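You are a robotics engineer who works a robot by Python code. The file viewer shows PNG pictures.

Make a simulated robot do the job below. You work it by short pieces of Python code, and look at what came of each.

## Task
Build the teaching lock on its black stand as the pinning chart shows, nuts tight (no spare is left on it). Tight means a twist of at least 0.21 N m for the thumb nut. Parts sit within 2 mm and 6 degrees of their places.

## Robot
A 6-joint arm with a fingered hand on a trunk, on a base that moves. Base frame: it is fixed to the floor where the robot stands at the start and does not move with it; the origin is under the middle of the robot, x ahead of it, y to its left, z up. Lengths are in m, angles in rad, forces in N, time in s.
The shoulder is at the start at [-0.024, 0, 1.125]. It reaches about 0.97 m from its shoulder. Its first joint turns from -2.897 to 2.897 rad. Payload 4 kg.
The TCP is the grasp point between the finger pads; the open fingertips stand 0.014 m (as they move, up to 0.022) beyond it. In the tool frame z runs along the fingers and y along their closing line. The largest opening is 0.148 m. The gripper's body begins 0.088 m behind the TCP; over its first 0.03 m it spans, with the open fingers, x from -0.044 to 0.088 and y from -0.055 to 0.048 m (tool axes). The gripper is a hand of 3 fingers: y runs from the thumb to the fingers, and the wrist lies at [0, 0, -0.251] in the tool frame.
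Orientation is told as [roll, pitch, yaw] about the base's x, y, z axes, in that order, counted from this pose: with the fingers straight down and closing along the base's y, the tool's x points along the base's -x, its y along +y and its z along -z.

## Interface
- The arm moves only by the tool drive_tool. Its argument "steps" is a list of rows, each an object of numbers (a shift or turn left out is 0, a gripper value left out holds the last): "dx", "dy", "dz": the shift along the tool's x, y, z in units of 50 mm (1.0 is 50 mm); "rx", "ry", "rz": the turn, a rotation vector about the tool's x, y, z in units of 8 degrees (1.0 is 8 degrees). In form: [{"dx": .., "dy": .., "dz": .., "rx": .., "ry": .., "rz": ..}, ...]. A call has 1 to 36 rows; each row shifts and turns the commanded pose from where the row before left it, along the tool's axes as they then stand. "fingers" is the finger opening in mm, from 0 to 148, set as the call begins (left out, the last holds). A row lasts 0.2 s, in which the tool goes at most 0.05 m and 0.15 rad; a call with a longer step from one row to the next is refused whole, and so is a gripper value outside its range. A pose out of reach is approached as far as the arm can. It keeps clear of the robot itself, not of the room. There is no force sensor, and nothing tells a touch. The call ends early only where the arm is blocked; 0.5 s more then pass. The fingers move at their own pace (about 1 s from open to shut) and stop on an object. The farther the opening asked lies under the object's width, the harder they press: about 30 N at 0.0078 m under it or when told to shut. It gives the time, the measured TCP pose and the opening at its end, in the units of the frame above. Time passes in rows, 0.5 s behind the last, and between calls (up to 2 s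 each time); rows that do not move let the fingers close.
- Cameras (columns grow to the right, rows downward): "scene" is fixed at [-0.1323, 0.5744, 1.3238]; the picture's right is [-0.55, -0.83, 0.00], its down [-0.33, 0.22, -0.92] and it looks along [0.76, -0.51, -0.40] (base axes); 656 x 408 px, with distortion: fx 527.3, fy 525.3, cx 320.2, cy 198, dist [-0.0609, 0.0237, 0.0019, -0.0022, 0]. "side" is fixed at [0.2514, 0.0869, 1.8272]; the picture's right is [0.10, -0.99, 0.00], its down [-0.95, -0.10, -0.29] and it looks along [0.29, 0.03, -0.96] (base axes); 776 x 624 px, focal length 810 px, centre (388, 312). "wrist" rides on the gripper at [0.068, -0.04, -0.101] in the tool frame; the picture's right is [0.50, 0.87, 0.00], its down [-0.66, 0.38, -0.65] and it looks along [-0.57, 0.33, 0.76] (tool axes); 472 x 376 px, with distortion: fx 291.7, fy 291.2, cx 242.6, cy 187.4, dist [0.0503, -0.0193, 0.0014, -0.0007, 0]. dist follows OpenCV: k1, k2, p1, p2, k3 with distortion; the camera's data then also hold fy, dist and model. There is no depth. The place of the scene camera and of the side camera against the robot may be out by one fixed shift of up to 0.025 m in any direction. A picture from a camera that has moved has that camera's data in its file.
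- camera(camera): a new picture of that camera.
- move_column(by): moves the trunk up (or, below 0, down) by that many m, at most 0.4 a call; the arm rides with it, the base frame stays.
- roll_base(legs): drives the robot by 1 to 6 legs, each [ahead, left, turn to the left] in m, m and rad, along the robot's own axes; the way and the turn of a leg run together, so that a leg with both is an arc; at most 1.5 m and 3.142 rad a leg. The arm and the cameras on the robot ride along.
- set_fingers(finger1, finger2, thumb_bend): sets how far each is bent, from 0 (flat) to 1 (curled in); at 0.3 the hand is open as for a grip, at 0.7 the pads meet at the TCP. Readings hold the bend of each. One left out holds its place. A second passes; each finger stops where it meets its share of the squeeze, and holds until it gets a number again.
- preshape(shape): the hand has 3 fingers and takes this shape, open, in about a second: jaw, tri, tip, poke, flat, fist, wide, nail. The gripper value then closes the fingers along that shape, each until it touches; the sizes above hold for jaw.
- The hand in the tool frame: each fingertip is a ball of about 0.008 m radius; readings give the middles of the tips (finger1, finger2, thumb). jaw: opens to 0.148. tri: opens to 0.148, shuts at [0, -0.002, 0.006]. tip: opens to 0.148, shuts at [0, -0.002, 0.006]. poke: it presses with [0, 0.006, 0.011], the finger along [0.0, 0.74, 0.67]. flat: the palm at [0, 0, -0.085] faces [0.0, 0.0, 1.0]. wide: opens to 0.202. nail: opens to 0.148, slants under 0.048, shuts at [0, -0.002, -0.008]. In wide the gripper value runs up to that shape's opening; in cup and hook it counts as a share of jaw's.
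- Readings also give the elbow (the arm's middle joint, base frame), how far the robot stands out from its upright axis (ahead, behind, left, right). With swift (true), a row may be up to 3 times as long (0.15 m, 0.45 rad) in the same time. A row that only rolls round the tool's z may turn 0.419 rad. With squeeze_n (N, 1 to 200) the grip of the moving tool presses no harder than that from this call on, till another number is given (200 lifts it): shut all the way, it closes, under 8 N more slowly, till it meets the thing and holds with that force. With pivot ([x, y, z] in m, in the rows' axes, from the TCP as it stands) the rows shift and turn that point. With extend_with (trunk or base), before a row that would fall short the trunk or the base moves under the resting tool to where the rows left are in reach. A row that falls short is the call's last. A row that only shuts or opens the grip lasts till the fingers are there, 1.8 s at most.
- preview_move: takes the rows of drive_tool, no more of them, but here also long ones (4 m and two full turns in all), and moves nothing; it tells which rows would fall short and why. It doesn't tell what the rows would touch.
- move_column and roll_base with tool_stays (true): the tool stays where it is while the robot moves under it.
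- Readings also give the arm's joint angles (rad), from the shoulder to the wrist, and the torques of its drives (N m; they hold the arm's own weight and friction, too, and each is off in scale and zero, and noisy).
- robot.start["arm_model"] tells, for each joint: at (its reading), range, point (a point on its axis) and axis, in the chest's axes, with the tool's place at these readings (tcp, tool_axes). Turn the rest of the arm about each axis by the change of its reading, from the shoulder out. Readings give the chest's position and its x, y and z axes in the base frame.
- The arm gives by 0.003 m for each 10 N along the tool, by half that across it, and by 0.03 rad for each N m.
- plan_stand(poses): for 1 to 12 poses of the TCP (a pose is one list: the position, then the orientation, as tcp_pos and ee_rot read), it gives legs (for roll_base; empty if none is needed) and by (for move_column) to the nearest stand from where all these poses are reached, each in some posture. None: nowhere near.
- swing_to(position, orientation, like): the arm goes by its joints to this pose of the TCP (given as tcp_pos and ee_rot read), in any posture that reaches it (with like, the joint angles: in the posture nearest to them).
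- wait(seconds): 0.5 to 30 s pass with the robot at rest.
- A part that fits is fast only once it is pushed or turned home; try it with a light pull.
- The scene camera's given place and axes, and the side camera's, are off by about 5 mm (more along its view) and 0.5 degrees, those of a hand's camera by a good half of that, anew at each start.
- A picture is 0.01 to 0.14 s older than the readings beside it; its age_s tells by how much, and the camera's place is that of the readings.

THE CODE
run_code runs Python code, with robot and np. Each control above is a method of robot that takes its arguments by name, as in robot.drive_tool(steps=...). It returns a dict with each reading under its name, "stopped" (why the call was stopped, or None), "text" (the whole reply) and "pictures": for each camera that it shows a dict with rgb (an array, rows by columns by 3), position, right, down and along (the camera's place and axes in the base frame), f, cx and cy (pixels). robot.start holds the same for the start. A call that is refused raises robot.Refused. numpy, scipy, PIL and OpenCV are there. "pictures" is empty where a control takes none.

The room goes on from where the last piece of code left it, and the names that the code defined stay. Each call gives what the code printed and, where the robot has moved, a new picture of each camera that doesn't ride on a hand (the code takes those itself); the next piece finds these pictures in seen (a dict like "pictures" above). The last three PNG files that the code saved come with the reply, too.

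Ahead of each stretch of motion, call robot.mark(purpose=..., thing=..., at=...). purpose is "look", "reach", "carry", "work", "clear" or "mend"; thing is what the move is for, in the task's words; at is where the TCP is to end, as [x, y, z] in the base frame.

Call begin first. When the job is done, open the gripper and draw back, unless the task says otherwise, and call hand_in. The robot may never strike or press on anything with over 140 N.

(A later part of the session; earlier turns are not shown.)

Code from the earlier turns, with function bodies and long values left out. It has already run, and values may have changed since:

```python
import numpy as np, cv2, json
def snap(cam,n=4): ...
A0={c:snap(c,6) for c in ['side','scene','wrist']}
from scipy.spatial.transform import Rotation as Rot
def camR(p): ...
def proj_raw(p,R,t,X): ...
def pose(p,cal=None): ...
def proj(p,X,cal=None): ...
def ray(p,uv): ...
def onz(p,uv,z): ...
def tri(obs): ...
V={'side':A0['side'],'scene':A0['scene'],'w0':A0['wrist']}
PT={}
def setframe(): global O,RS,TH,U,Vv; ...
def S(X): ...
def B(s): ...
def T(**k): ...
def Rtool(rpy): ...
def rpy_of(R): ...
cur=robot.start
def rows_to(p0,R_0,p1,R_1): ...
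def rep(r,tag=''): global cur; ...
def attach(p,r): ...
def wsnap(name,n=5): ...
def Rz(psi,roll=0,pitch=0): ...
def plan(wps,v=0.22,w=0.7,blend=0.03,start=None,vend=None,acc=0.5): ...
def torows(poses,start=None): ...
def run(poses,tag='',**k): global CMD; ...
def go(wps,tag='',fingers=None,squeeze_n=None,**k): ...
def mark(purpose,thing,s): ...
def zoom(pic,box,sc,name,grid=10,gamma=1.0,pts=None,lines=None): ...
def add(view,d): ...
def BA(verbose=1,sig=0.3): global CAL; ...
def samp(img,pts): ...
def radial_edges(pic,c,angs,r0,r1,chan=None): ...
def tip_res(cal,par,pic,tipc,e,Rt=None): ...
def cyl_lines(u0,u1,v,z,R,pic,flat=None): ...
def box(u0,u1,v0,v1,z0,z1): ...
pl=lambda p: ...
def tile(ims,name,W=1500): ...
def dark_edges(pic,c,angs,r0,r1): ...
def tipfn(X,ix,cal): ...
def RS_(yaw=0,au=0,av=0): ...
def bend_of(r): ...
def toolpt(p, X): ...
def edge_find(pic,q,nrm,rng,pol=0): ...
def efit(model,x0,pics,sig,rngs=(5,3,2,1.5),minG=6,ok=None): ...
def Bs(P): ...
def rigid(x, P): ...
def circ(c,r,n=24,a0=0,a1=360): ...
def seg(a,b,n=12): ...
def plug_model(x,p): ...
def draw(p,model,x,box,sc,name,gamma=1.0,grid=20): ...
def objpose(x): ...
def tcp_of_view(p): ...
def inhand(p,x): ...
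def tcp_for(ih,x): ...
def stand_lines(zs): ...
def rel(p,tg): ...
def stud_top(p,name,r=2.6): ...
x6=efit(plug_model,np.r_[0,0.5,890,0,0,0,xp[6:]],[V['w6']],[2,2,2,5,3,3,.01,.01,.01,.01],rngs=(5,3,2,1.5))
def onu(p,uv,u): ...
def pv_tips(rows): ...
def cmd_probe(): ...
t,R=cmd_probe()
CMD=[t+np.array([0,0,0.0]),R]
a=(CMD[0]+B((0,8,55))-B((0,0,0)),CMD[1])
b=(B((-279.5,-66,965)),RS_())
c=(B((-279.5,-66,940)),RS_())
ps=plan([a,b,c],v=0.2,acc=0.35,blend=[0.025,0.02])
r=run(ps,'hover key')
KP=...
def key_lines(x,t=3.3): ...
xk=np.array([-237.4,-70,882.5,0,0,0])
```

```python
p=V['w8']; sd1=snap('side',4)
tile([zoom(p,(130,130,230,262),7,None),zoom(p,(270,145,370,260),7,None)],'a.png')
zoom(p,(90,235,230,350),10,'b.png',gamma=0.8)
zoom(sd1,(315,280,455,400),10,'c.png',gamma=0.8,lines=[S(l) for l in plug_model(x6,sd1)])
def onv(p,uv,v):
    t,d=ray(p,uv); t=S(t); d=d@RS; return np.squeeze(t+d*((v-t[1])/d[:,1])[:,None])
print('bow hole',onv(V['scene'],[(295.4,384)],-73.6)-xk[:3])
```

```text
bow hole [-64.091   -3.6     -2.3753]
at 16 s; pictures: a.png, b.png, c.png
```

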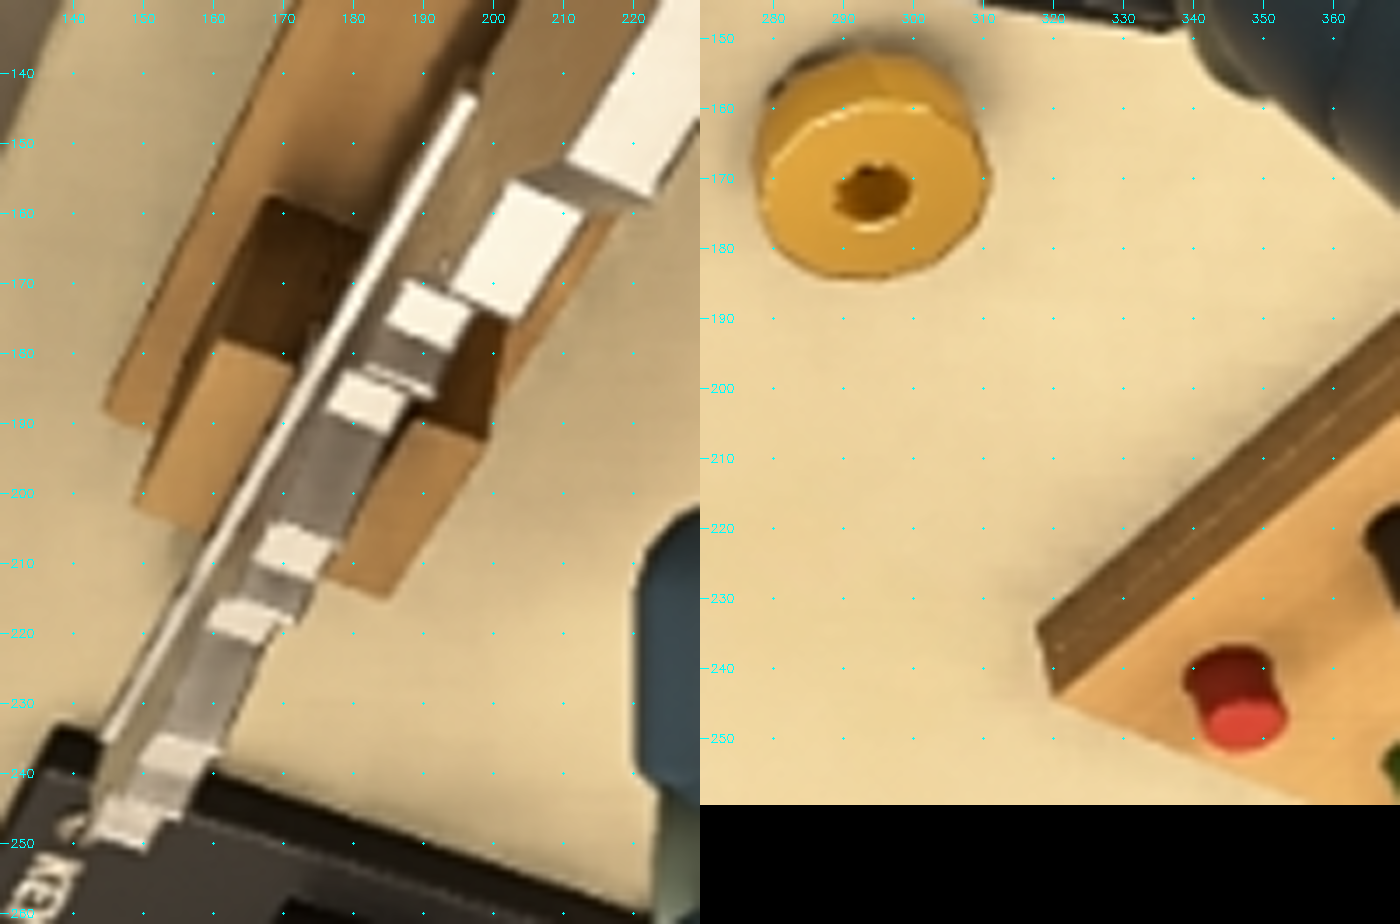

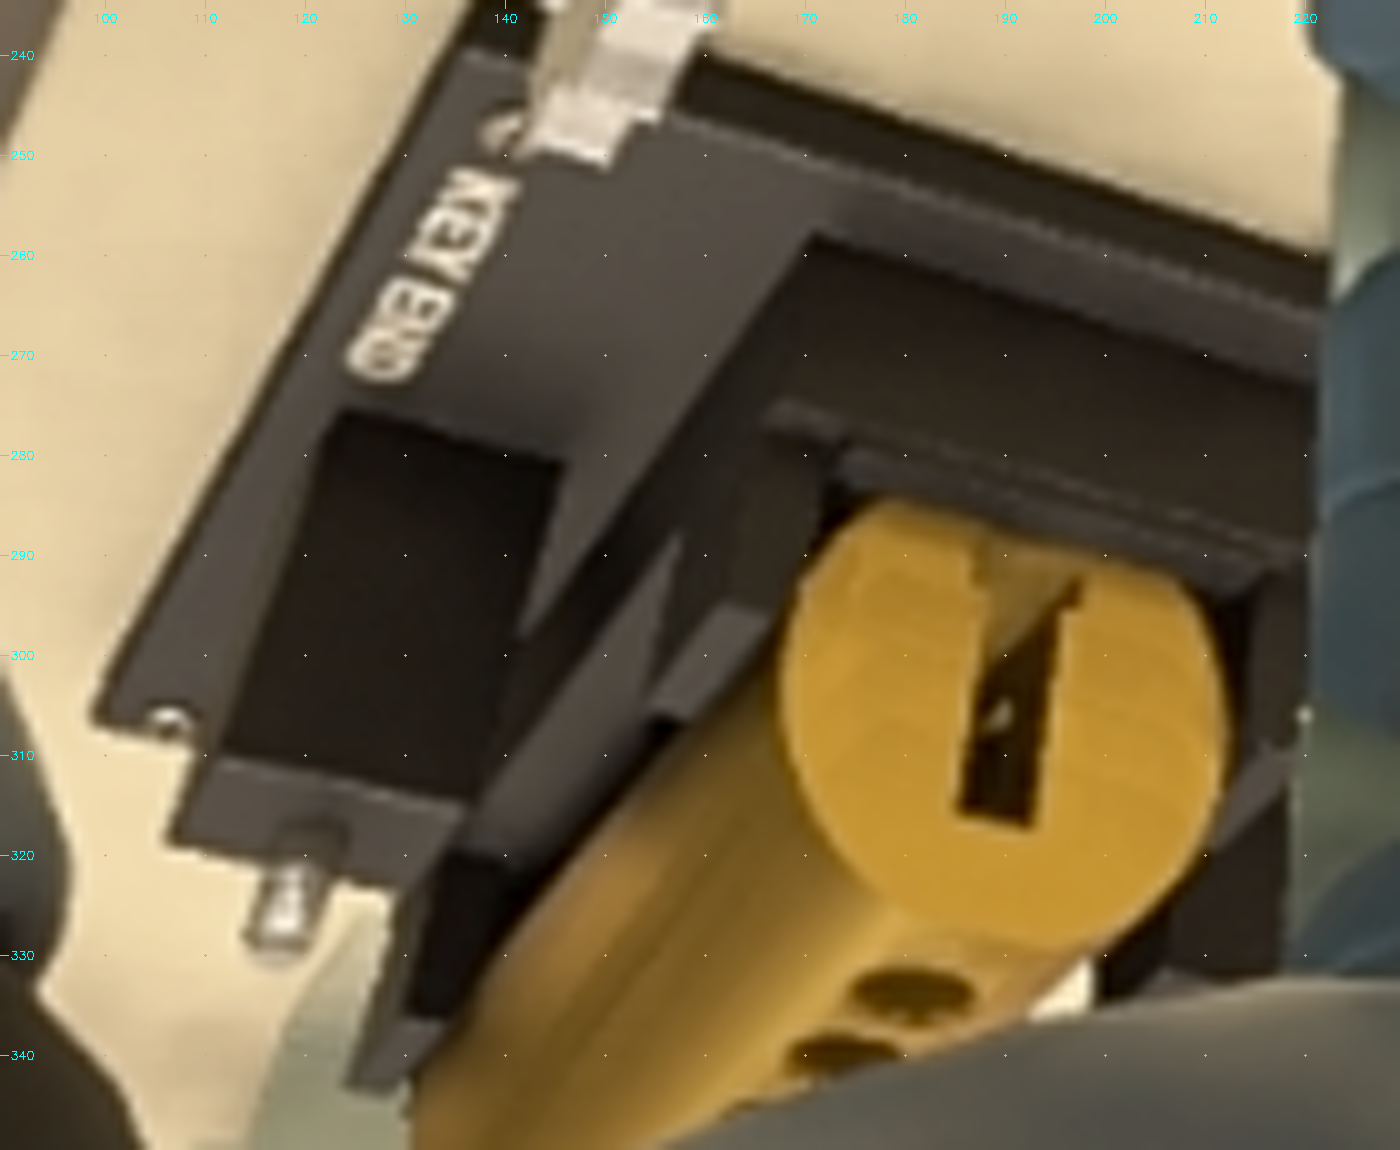

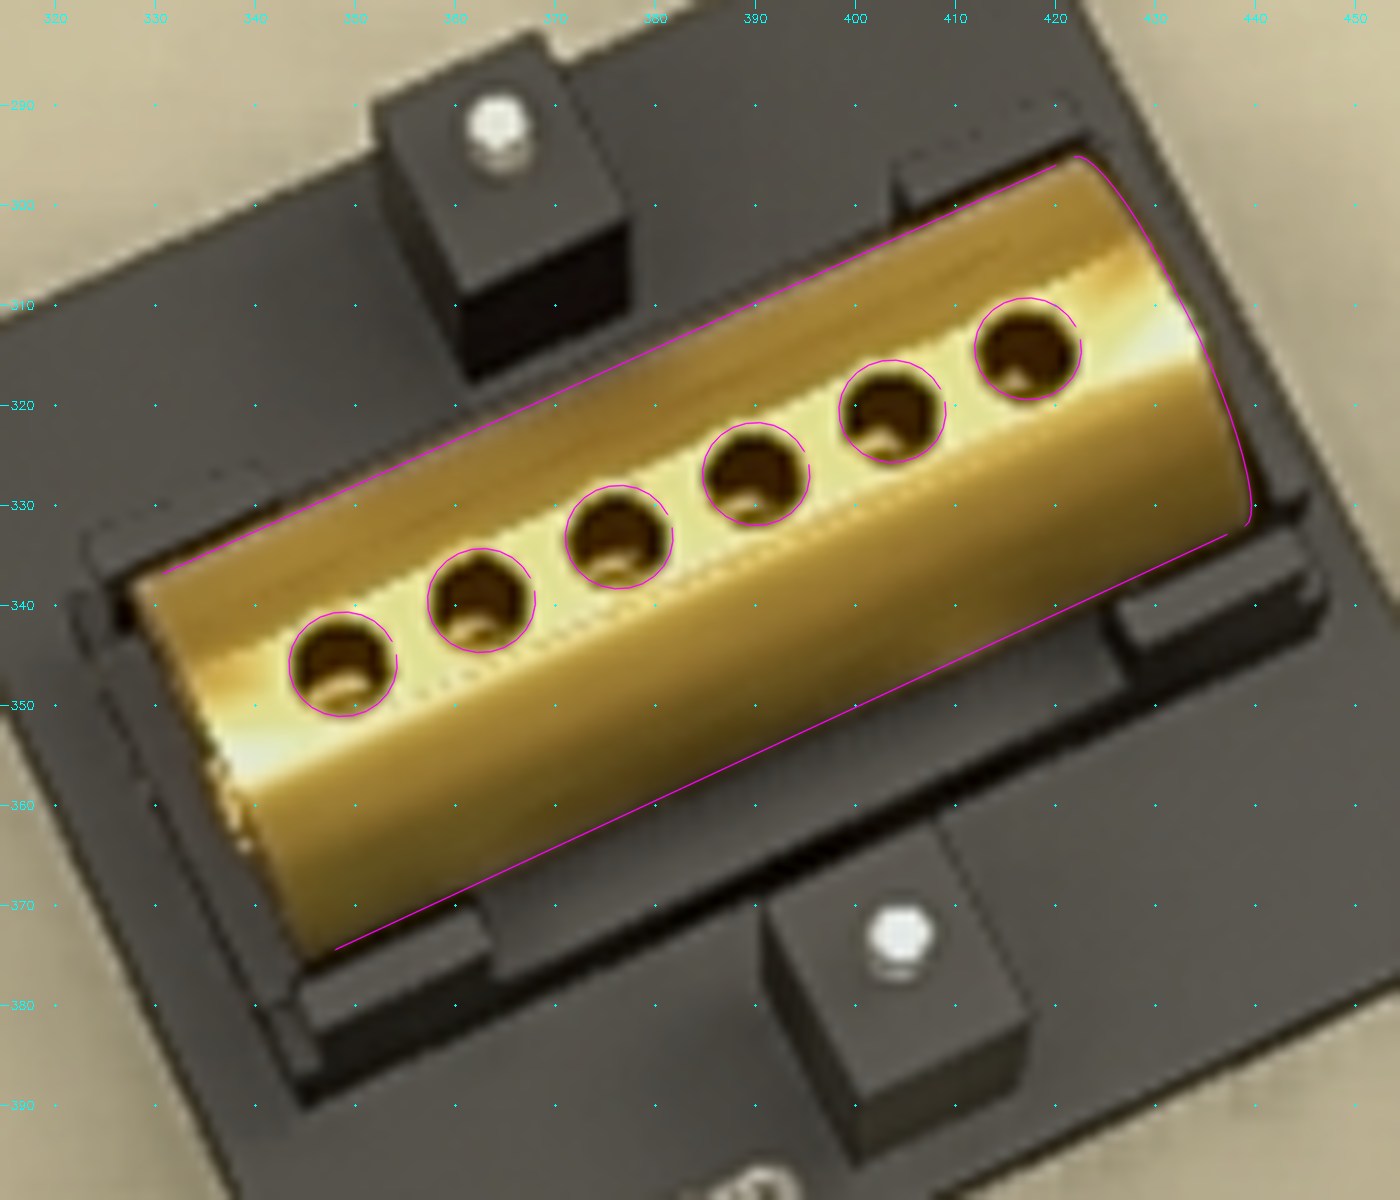

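```python
add('w8',dict(nutN=(294.3,172.0),red=(347.6,248.0),trNR=(320.3,243.9),studN=(117.0,329.8),sNL=(139.9,247.5)))
add('w7',dict(studN=(62.8,58.5),sFL=(437.5,63.2),studF=(290.8,221.8),sFR=(256.5,246.8)))
BA(2)
xP=efit(plug_model,x6,[V['w7'],sd1],[2,2,2,.3,.1,1,.01,.01,.01,.01],rngs=(3,2,1.5))
p=V['w8']
print('keyway w8',np.round(onu(p,[(185.0,315.7),(192.8,317.3),(187.9,294.2),(195.6,295.6),(186.4,292.5),(197.5,295.2),(187.2,288.3),(198.2,291.3)],xP[0]-62.45)-xP[:3],1))
def key_model(x,p):
    t=x[6]; L=[]
    for s in(-1,1):
        L+=[seg((-75,s*t,14.6),(-59,s*t,31.7),10),seg((-56.5,s*t,32.8),(-27,s*t,32.8),16),seg((-13,s*t,19.8),(-1,s*t,19.8),6),seg((39,s*t,-2),(46.5,s*t,5.5),5),seg((75,s*t,0.5),(82.5,s*t,8),5)]
        for a,z in [(17,1.9),(35,-3),(53,4.3),(71,-.5),(89,6.8),(107,1.9)]: L.append(seg((a-2,s*t,z),(a+2,s*t,z),3))
    for a,z in [(-76,13.5),(-58,32.8),(-25.8,32.8),(-14.2,19.8),(0,19.8)]: L.append(seg((a,-2.5,z),(a,2.5,z),5))
    L.append(seg((3,-x[7],x[8]),(112,-x[7],x[8]),30)); 
    return [rigid(x,l) for l in L]
xk=efit(key_model,[-237.4,-70,882.5,0,0,0,3.5,5.5,-12.8],[V['w8'],V['side'],V['scene'],V['w0']],[2,2,2,1,1,1,.5,1,1],rngs=(2,1.2,1.0))
tile([draw(V['w8'],key_model,xk,(130,30,280,262),5,None),draw(V['scene'],key_model,xk,(275,290,365,408),8,None)],'a.png')
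print('rib w8',onv(p,[(195,142.5),(197.6,143.7),(144.5,236)],xk[1]-5.5)-xk[:3],onv(p,[(197.6,143.7)],xk[1]-3.5)-xk[:3])
print('rib scene',onv(V['scene'],[(320.8,357.5),(320.5,360.5)],xk[1]-5.5)-xk[:3])
```

```text
frame [0.5112 0.1067 0.    ] [31.5973 31.5725]
cost 50.02358617254597 {'side': array([  2.6,  -0.2, -11.5,   6.1,   8.9,  -2.4]), 'scene': array([ 2.2, -9.1,  8.6,  0.3,  2.4,  0. ]), 'wrist': array([ 1.9,  1.5, -0.9, -2.7,  3.6, -0.5])} sd wrist [0.4 0.4 0.6 1.5 1.6 1.6]
w0 tcp corr [-0.3 -0.7  0.2] [-0.3  1.  -0.7] rms 0.14 max 0.5
w1 tcp corr [ 0.3 -0.1  0.4] [-0.1 -0.9 -0.2] rms 0.13 max 0.4
w2 tcp corr [ 0.2 -1.1  0.2] [-0.7  1.   1.9] rms 0.34 max 0.9
w3 tcp corr [-0.9  0.2  0.2] [-0.1 -0.   0.9] rms 0.11 max 0.3
w5 tcp corr [0.4 0.6 0.3] [ 0.5 -1.3 -0.3] rms 0.1 max 0.2
w6 tcp corr [-0.1  0.1 -0.8] [-1.1 -0.4 -0.7] rms 0.14 max 0.2
w7 tcp corr [-0.3  0.8 -0.3] [1.6 1.4 1.7] rms 0.17 max 0.3
w8 tcp corr [1.  0.3 0.2] [ 0.4 -1.  -1.5] rms 0.29 max 0.8
sFL [-72.8  67.8 848.3] [0.5 0.5 0.7] {}
sFR [ 72.8  67.8 848.3] [0.5 0.5 0.7] {}
sNL [-72.9 -67.8 848.4] [0.5 0.5 0.7] {'w8': [0.8, -0.1]}
sNR [ 72.8 -67.8 848.3] [0.5 0.5 0.7] {}
studF [ -0.2  55.7 903.4] [0.5 0.4 0.6] {}
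studN [ -0.3 -55.6 903.6] [0.4 0.4 0.6] {}
blueA [-300.7  149.7  863.4] [0.8 0.8 1. ] {}
purple [-264.9  149.7  870.6] [0.8 0.7 1. ] {}
blueB [-229.1  149.7  863.4] [0.7 0.7 0.9] {}
greenA [-193.1  149.5  866. ] [0.7 0.7 0.9] {}
yellow [-300.8  109.6  868.7] [0.8 0.8 1. ] {}
greenB [-265.1  109.6  865.7] [0.8 0.7 0.9] {}
black [-229.3  109.8  872.9] [0.7 0.7 0.9] {}
red [-193.2  109.7  861.2] [0.7 0.6 0.8] {}
nutF [-259.7  243.5  851.4] [0.9 0.8 0.9] {}
nutN [-239.1   11.4  851.4] [0.6 0.6 0.9] {}
h1 [143.4 106.  881.9] [0.5 0.5 0.7] {}
h2 [161.4 105.9 881.9] [0.6 0.5 0.7] {}
h3 [179.3 105.9 881.8] [0.6 0.5 0.7] {}
h4 [197.4 105.9 881.9] [0.6 0.5 0.7] {}
h5 [215.2 105.7 881.9] [0.6 0.6 0.7] {}
h6 [233.  105.7 881.9] [0.6 0.6 0.7] {}
hoL [155.2 -10.1 840.2] [1.1 0.5 2.1] {}
hoR [268.   -9.9 839.4] [1.2 0.8 1.9] {}
chartL [-200.   224.   839.4] [0.9 0.8 0.9] {}
chartR [217.6 181.  839.3] [0.9 0.6 1. ] {'w2': [0.9, -0.7]}
trNL [-318.3   91.9  851.1] [0.8 0.8 0.9] {}
trNR [-175.3   92.3  851. ] [0.7 0.6 0.8] {}
trFL [-318.7  167.3  851.1] [0.9 0.8 0.9] {}
trFR [-175.3  167.5  851.1] [0.7 0.7 0.9] {}
efit [ -0.    -0.49 889.87  -0.2    0.21  -0.27  24.85  23.32   6.34  62.45] n 459 med 0.2 sd [0.06 0.03 0.07 0.09 0.06 0.04 0.01 0.01 0.02 0.01]
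keyway w8 [[-62.4  -3.4  12.8]
 [-62.4   5.1  12.5]
 [-62.4  -3.8 -10.3]
 [-62.4   5.1 -11.1]
 [-62.4  -5.8 -11.7]
 [-62.4   7.2 -12.1]
 [-62.4  -5.7 -16.6]
 [-62.4   7.5 -16.7]]
efit [-237.12  -69.49  882.42    0.58   -0.05   -0.11    3.78    4.93  -16.26] n 495 med 0.3 sd [0.13 0.09 0.15 0.24 0.17 0.08 0.04 0.2  0.65]
rib w8 [[  1.189   -5.5    -12.8891]
 [ -6.3933  -5.5     -1.0646]
 [106.0228  -5.5     -4.8933]] [  1.3278  -3.5    -13.118 ]
rib scene [[  3.2501  -5.5    -15.0946]
 [  2.3503  -5.5    -19.3468]]
at 16 s; pictures: a.png
```

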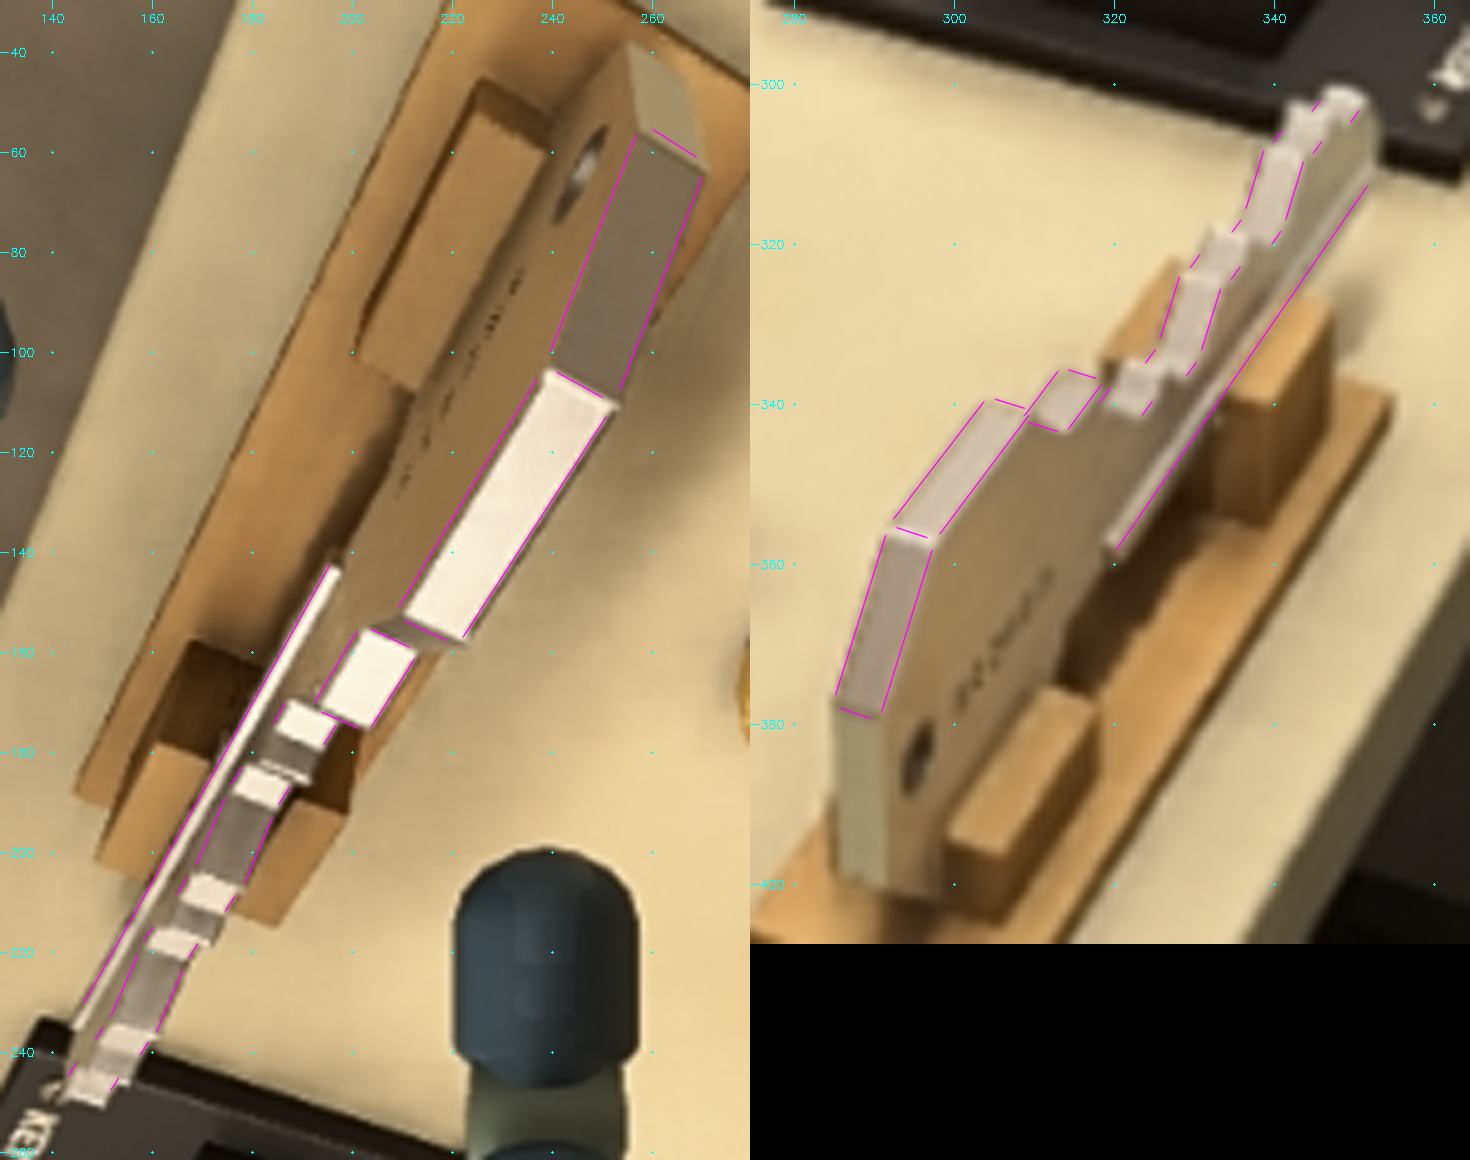

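```python
Rk=RS_(0,0,-15)
kc=np.array([xk[0]-41,xk[1],xk[2]+11])
tg=(B(kc)-Rk@np.array([0,-0.0002,0.0055]),Rk)
e=rel(V['w8'],tg)
off=lambda P,du,dv,dz:(P[0]+RS@np.array([du,dv,dz])/1000,P[1])
ps=plan([off(e,0,3.5,22),off(e,0,3,1),e],v=0.06,w=0.45,blend=[0.008,0.002],vend=(0.004,0.015))
r=run(ps,'down key',fingers=28)
wsnap('w9'); sc6=snap('scene',3)
zoom(V['w9'],(0,0,472,376),3,'a.png',grid=20,lines=[S(l) for l in key_model(xk,V['w9'])])
zoom(sc6,(220,260,380,408),8,'b.png',gamma=0.8)
```

```text
down key t 17.9 stop None tcp [0.3037 0.308  0.8988] S [-280.2  -71.3  898.8] rpy [  0.06 -15.07 -58.5 ] open 0.0278 jaw bend [0.63, 0.63, 0.62]
   tips [[18.7, 10.8, 5.6], [-18.4, 11.2, 5.9], [-0.2, -21.8, 6.9]] q [-1.087, 0.426, 0.0, 2.217, -0.578, 0.66, 1.042] tau [-1.59, -14.5, 0.02, -3.38, -0.11, 0.21, -0.06]
   rows 7 meas-cmd S mm [ 0.2 -0.7  0.9] mrad [ 1.4 -1.2 -1.4]
cam raw-minus-model (tool mm) [ 0.5 -0.4 -1.6] rot mrad [ 1.3  2.  -1.7]
at 18 s; pictures: scene, side, a.png, b.png
```

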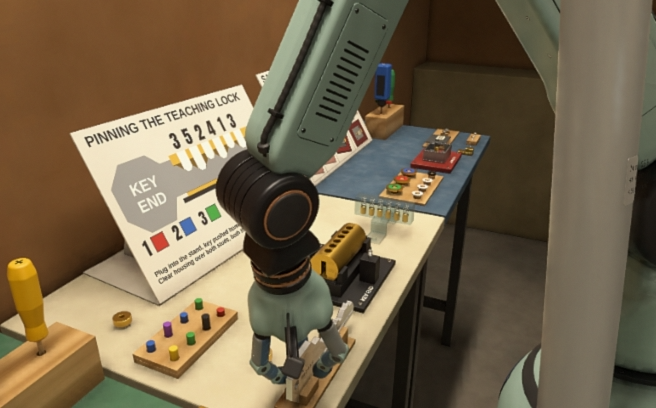

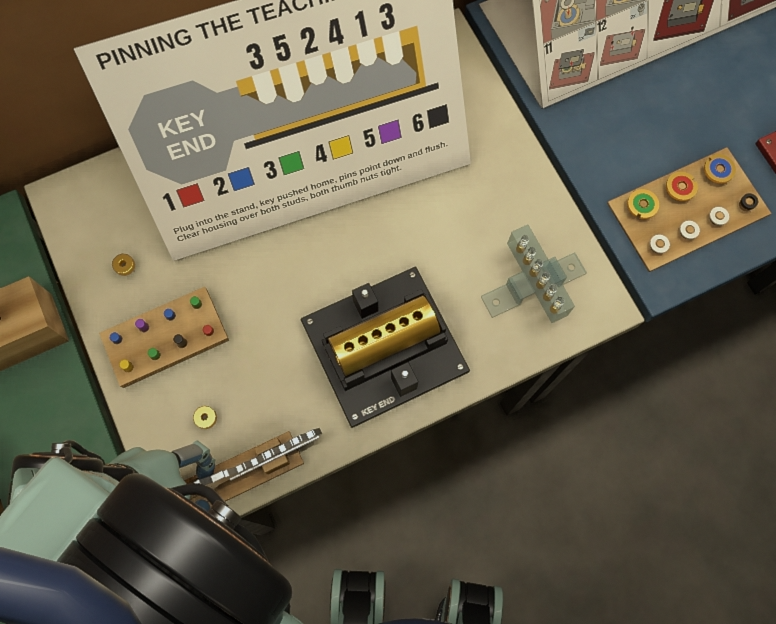

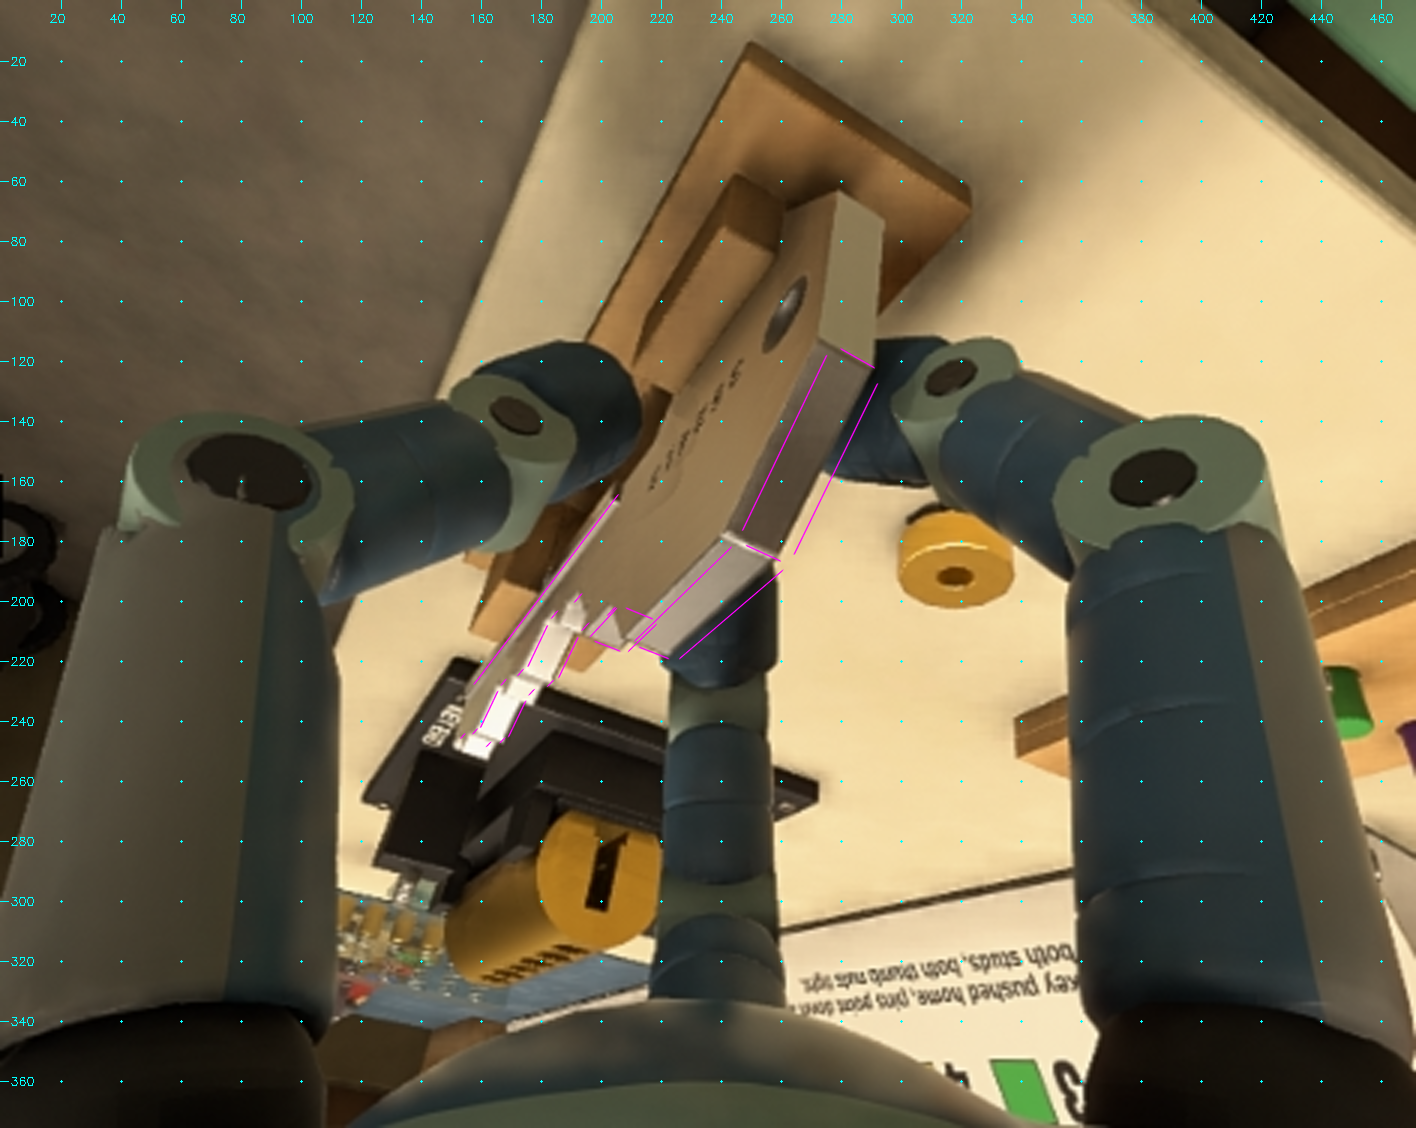

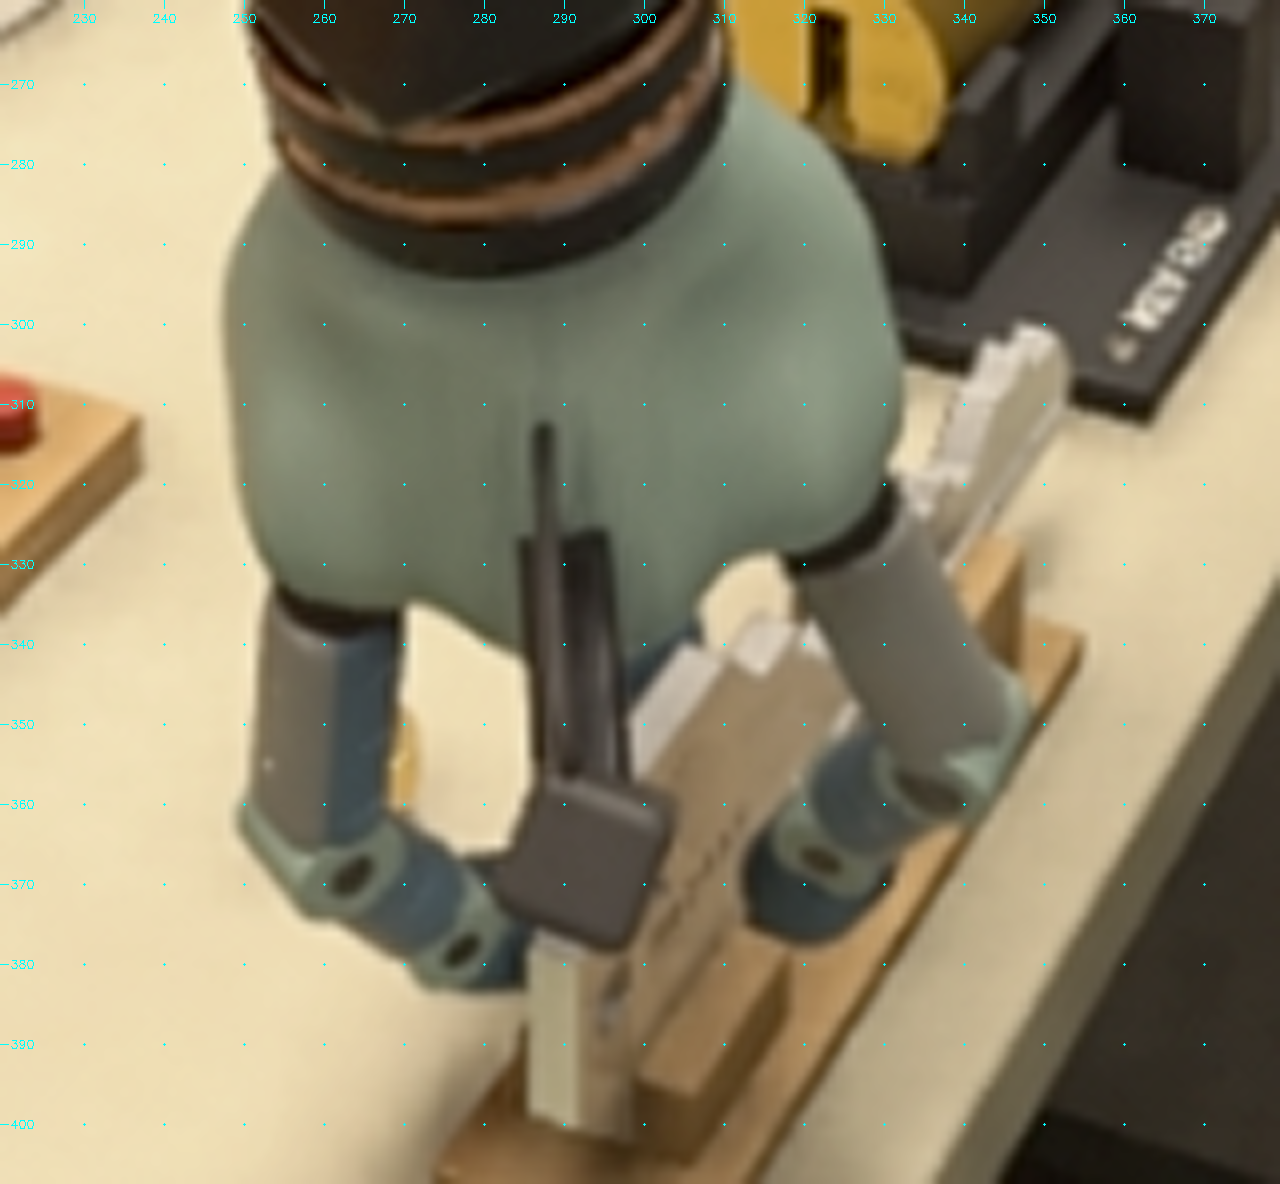

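```python
r=robot.set_fingers(thumb_bend=0.78); rep(r,'grip key')
wsnap('w10')
zoom(V['w10'],(0,0,472,376),3,'a.png',grid=20,lines=[S(l) for l in key_model(xk,V['w10'])])
```

```text
grip key t 19.0 stop None tcp [0.3016 0.3059 0.8985] S [-279.5  -74.2  898.5] rpy [ -0.11 -15.01 -58.38] open 0.0117 fingers bend [0.61, 0.61, 0.74]
   tips [[19.4, 16.7, 6.0], [-18.9, 17.0, 6.5], [0.3, -0.7, 2.0]] q [-1.089, 0.426, 0.0, 2.224, -0.578, 0.658, 1.044] tau [-0.51, -16.84, 0.0, -8.86, -1.66, -0.9, 0.02]
cam raw-minus-model (tool mm) [ 1.2 -1.2 -0.2] rot mrad [-0.6 -0.3 -1.6]
at 19 s; pictures: scene, side, a.png
```

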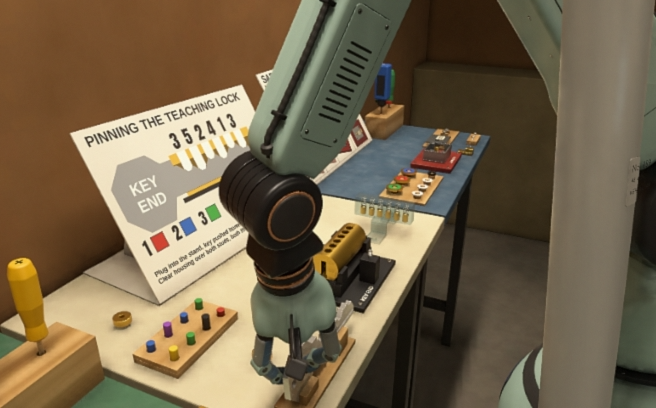

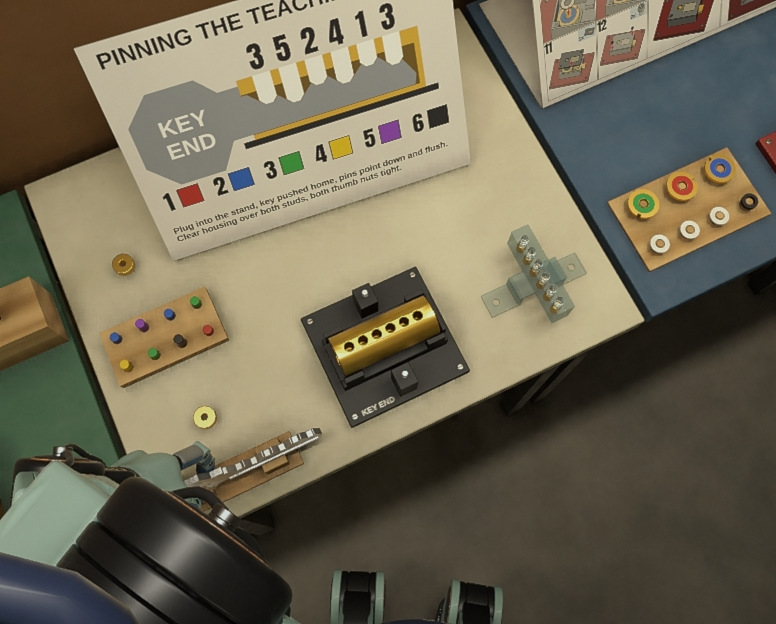

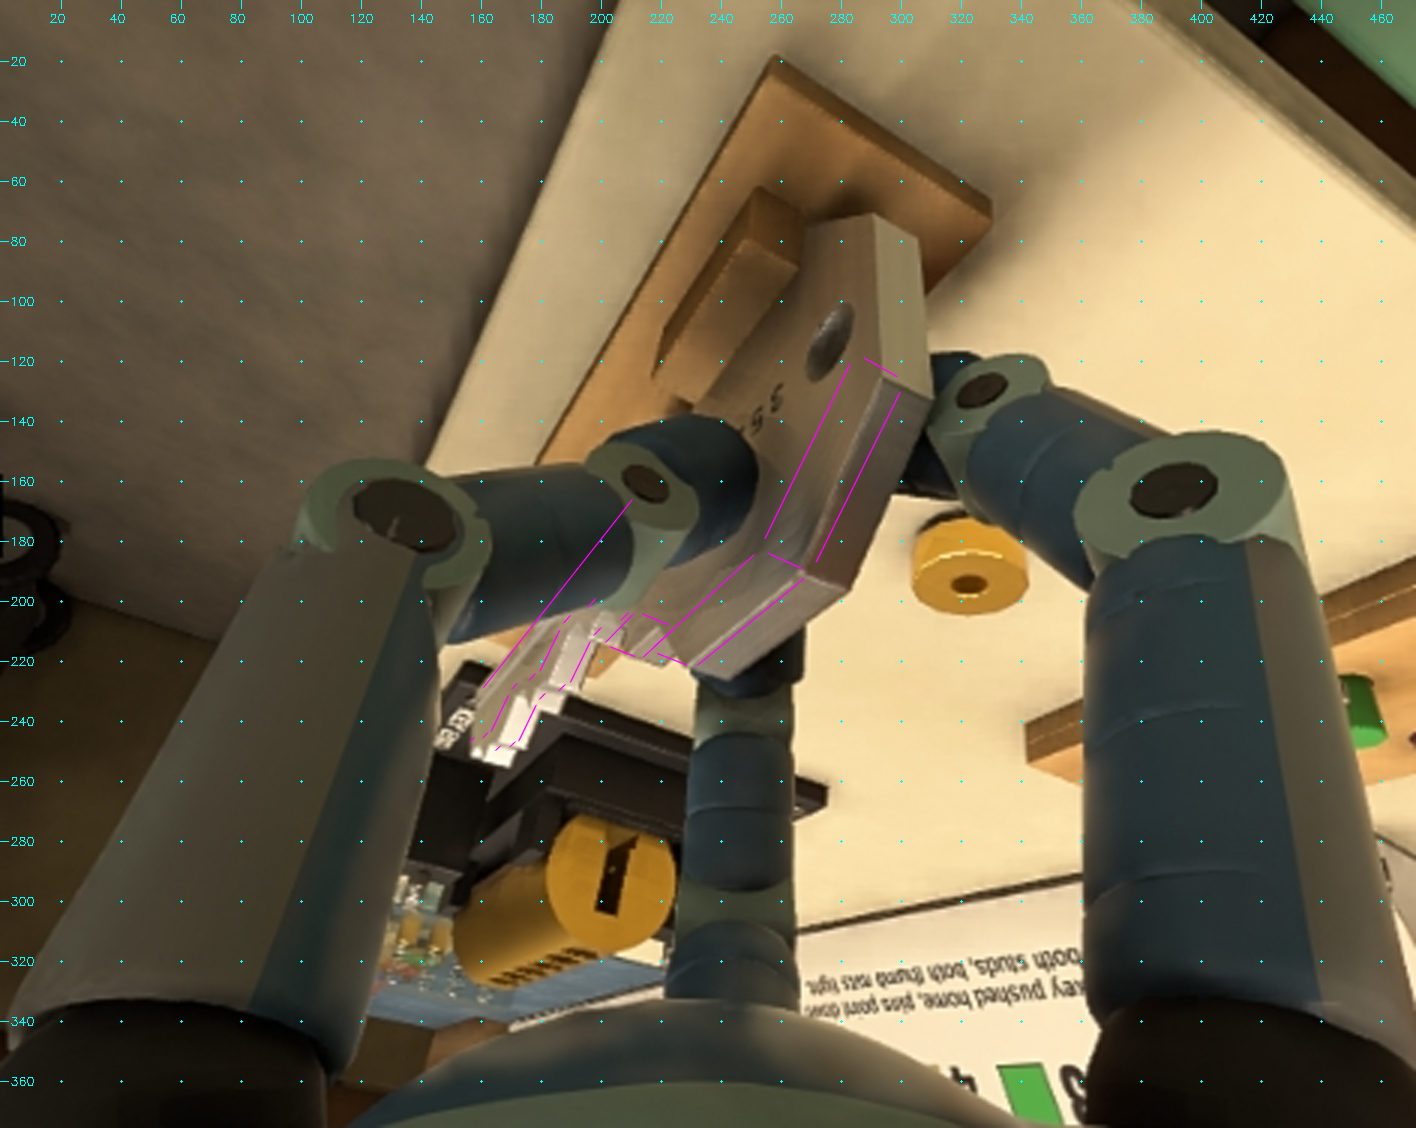

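```python
P0_=(CMD[0].copy(),CMD[1].copy())
ps=plan([off(P0_,0,-7,1),off(P0_,0,-8,34),off(P0_,36,62,34),off(P0_,38,62,19)],v=0.09,acc=0.2,blend=[0.003,0.012,0.007])
mark('carry','key',S(off(P0_,175,62,7.5)[0]))
r=run(ps,'key before plug')
wsnap('w11'); sc7=snap('scene',4); sd2=snap('side',4)
zoom(V['w11'],(0,0,472,376),3,'a.png',grid=20,pts=proj(V['w11'],np.array([PT[n] for n in ('sFL','sNL','sNR','studF','studN','nutN')])))
zoom(sd2,(180,280,420,460),6,'b.png',gamma=0.8)
```

```text
key before plug t 21.4 stop None tcp [0.3777 0.3081 0.9156] S [-241.5   -8.2  915.6] rpy [  0.   -14.9  -58.38] open 0.0121 fingers bend [0.59, 0.59, 0.84]
   tips [[20.5, 21.7, 8.0], [-18.4, 22.5, 6.3], [0.1, 4.6, -0.3]] q [-0.941, 0.433, 0.0, 2.079, -0.536, 0.73, 0.826] tau [-2.35, -16.53, -0.15, -4.38, -0.31, 0.2, 0.08]
   rows 10 meas-cmd S mm [ 0.9  0.4 -1.3] mrad [0.4 1.8 0.3]
cam raw-minus-model (tool mm) [ 0.9 -0.3 -1.3] rot mrad [ 1.5 -0.7 -1. ]
at 21 s; pictures: scene, side, a.png, b.png
```

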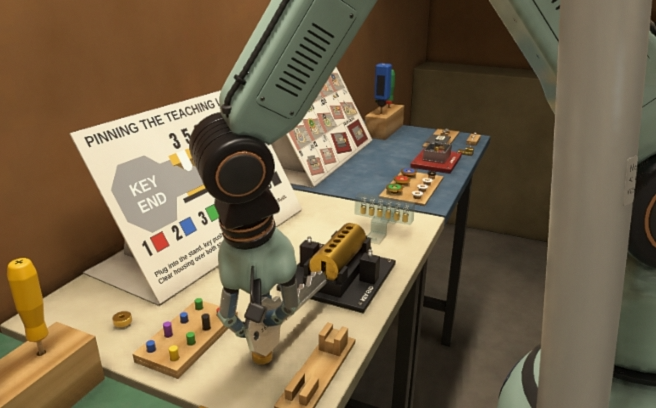

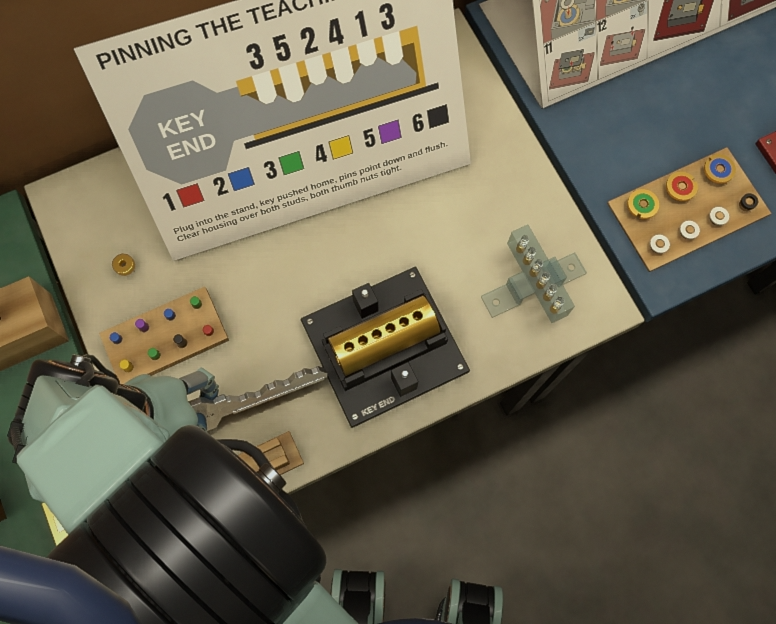

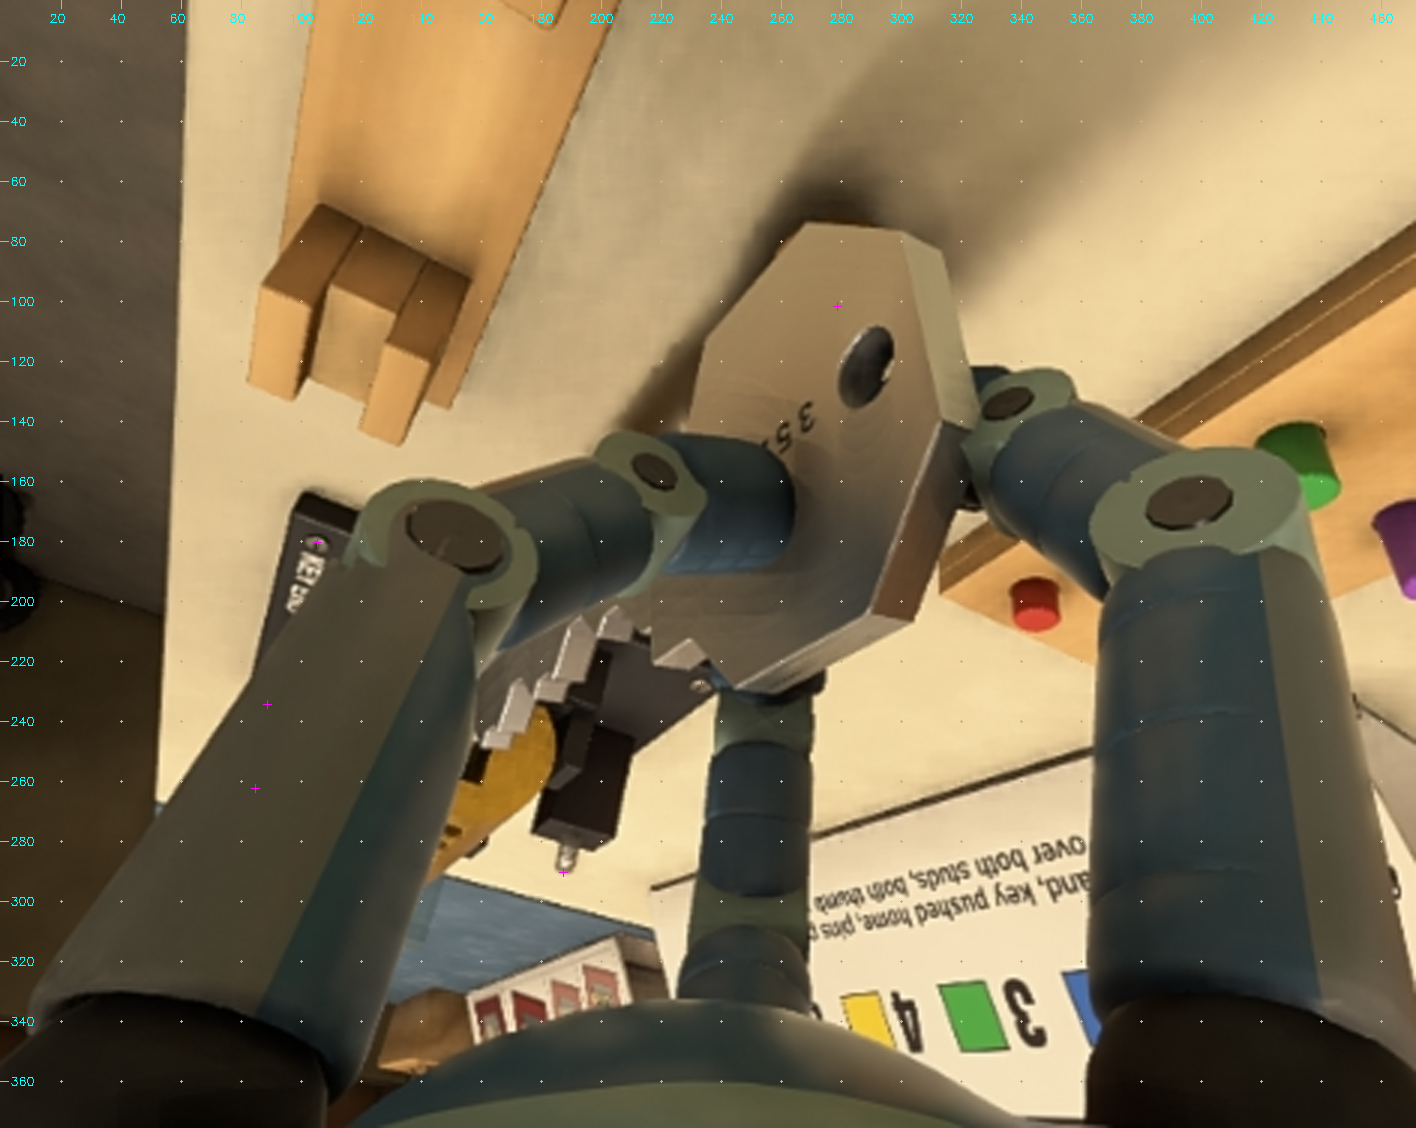

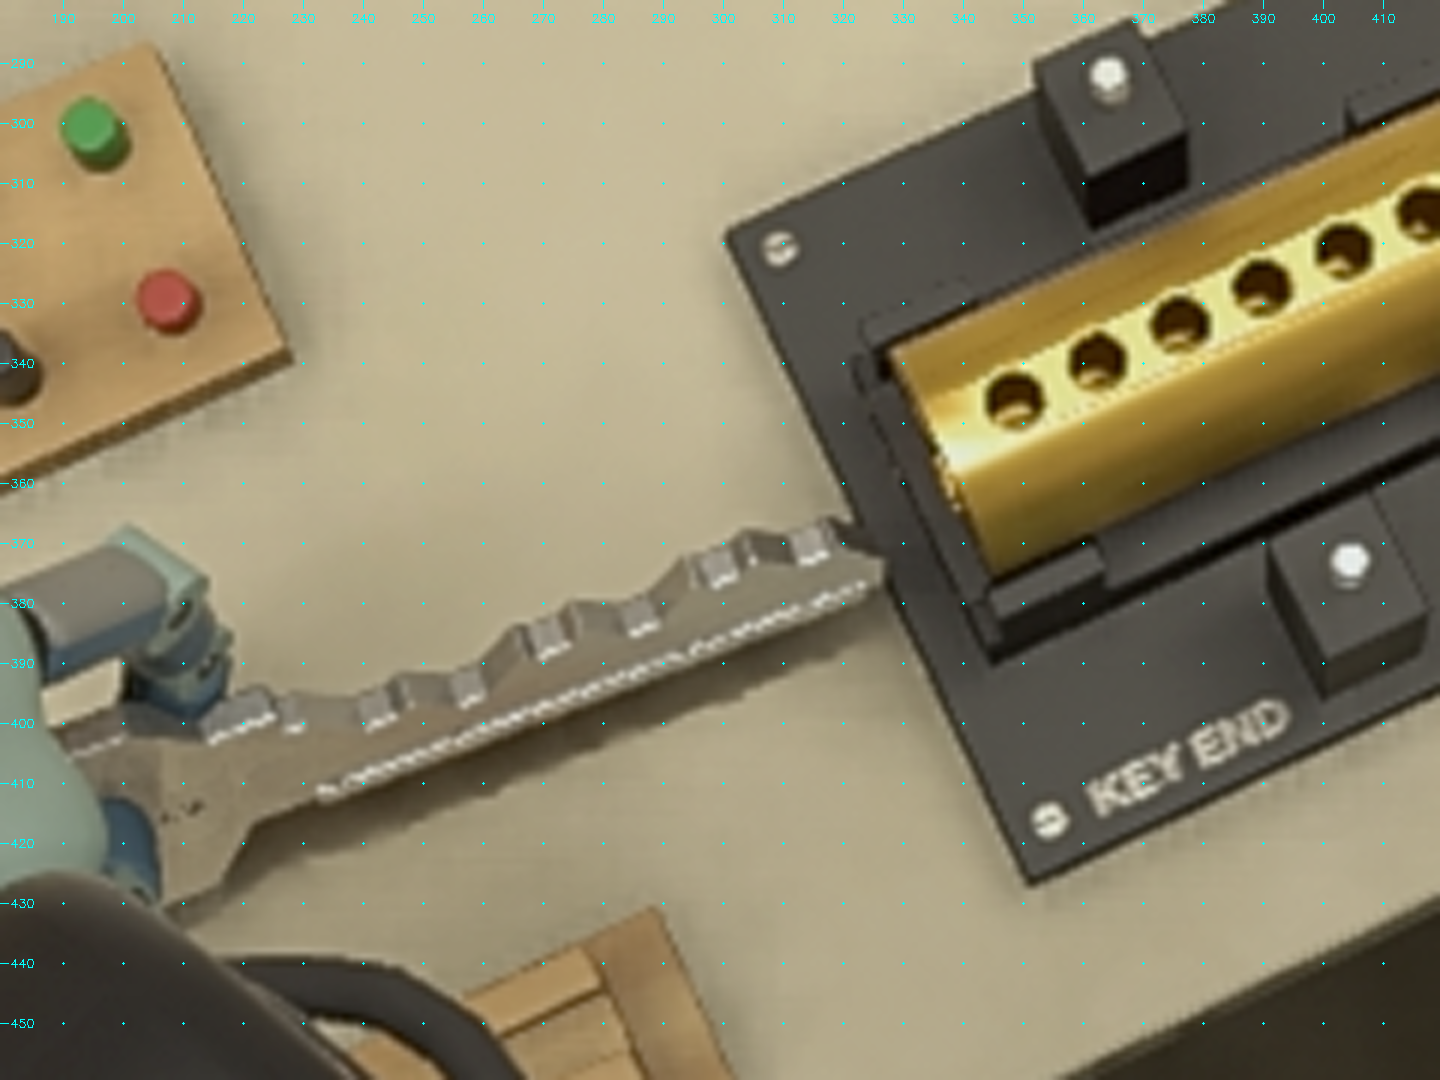

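```python
p=V['w11']
add('w11',dict(sNL=(105.0,181.0),sFL=(233.0,228.2),studF=(188.0,288.3),red=(344.7,205.7)))
zoom(p,(145,60,335,270),6,'a.png',gamma=0.8)
zoom(sc7,(225,250,345,375),10,'b.png',gamma=0.8)
tile([zoom(p,(90,165,125,200),12,None),zoom(p,(215,215,250,240),12,None),zoom(p,(170,270,205,300),12,None),zoom(p,(325,185,365,220),12,None)],'c.png')
```

```text
at 21 s; pictures: a.png, b.png, c.png
```

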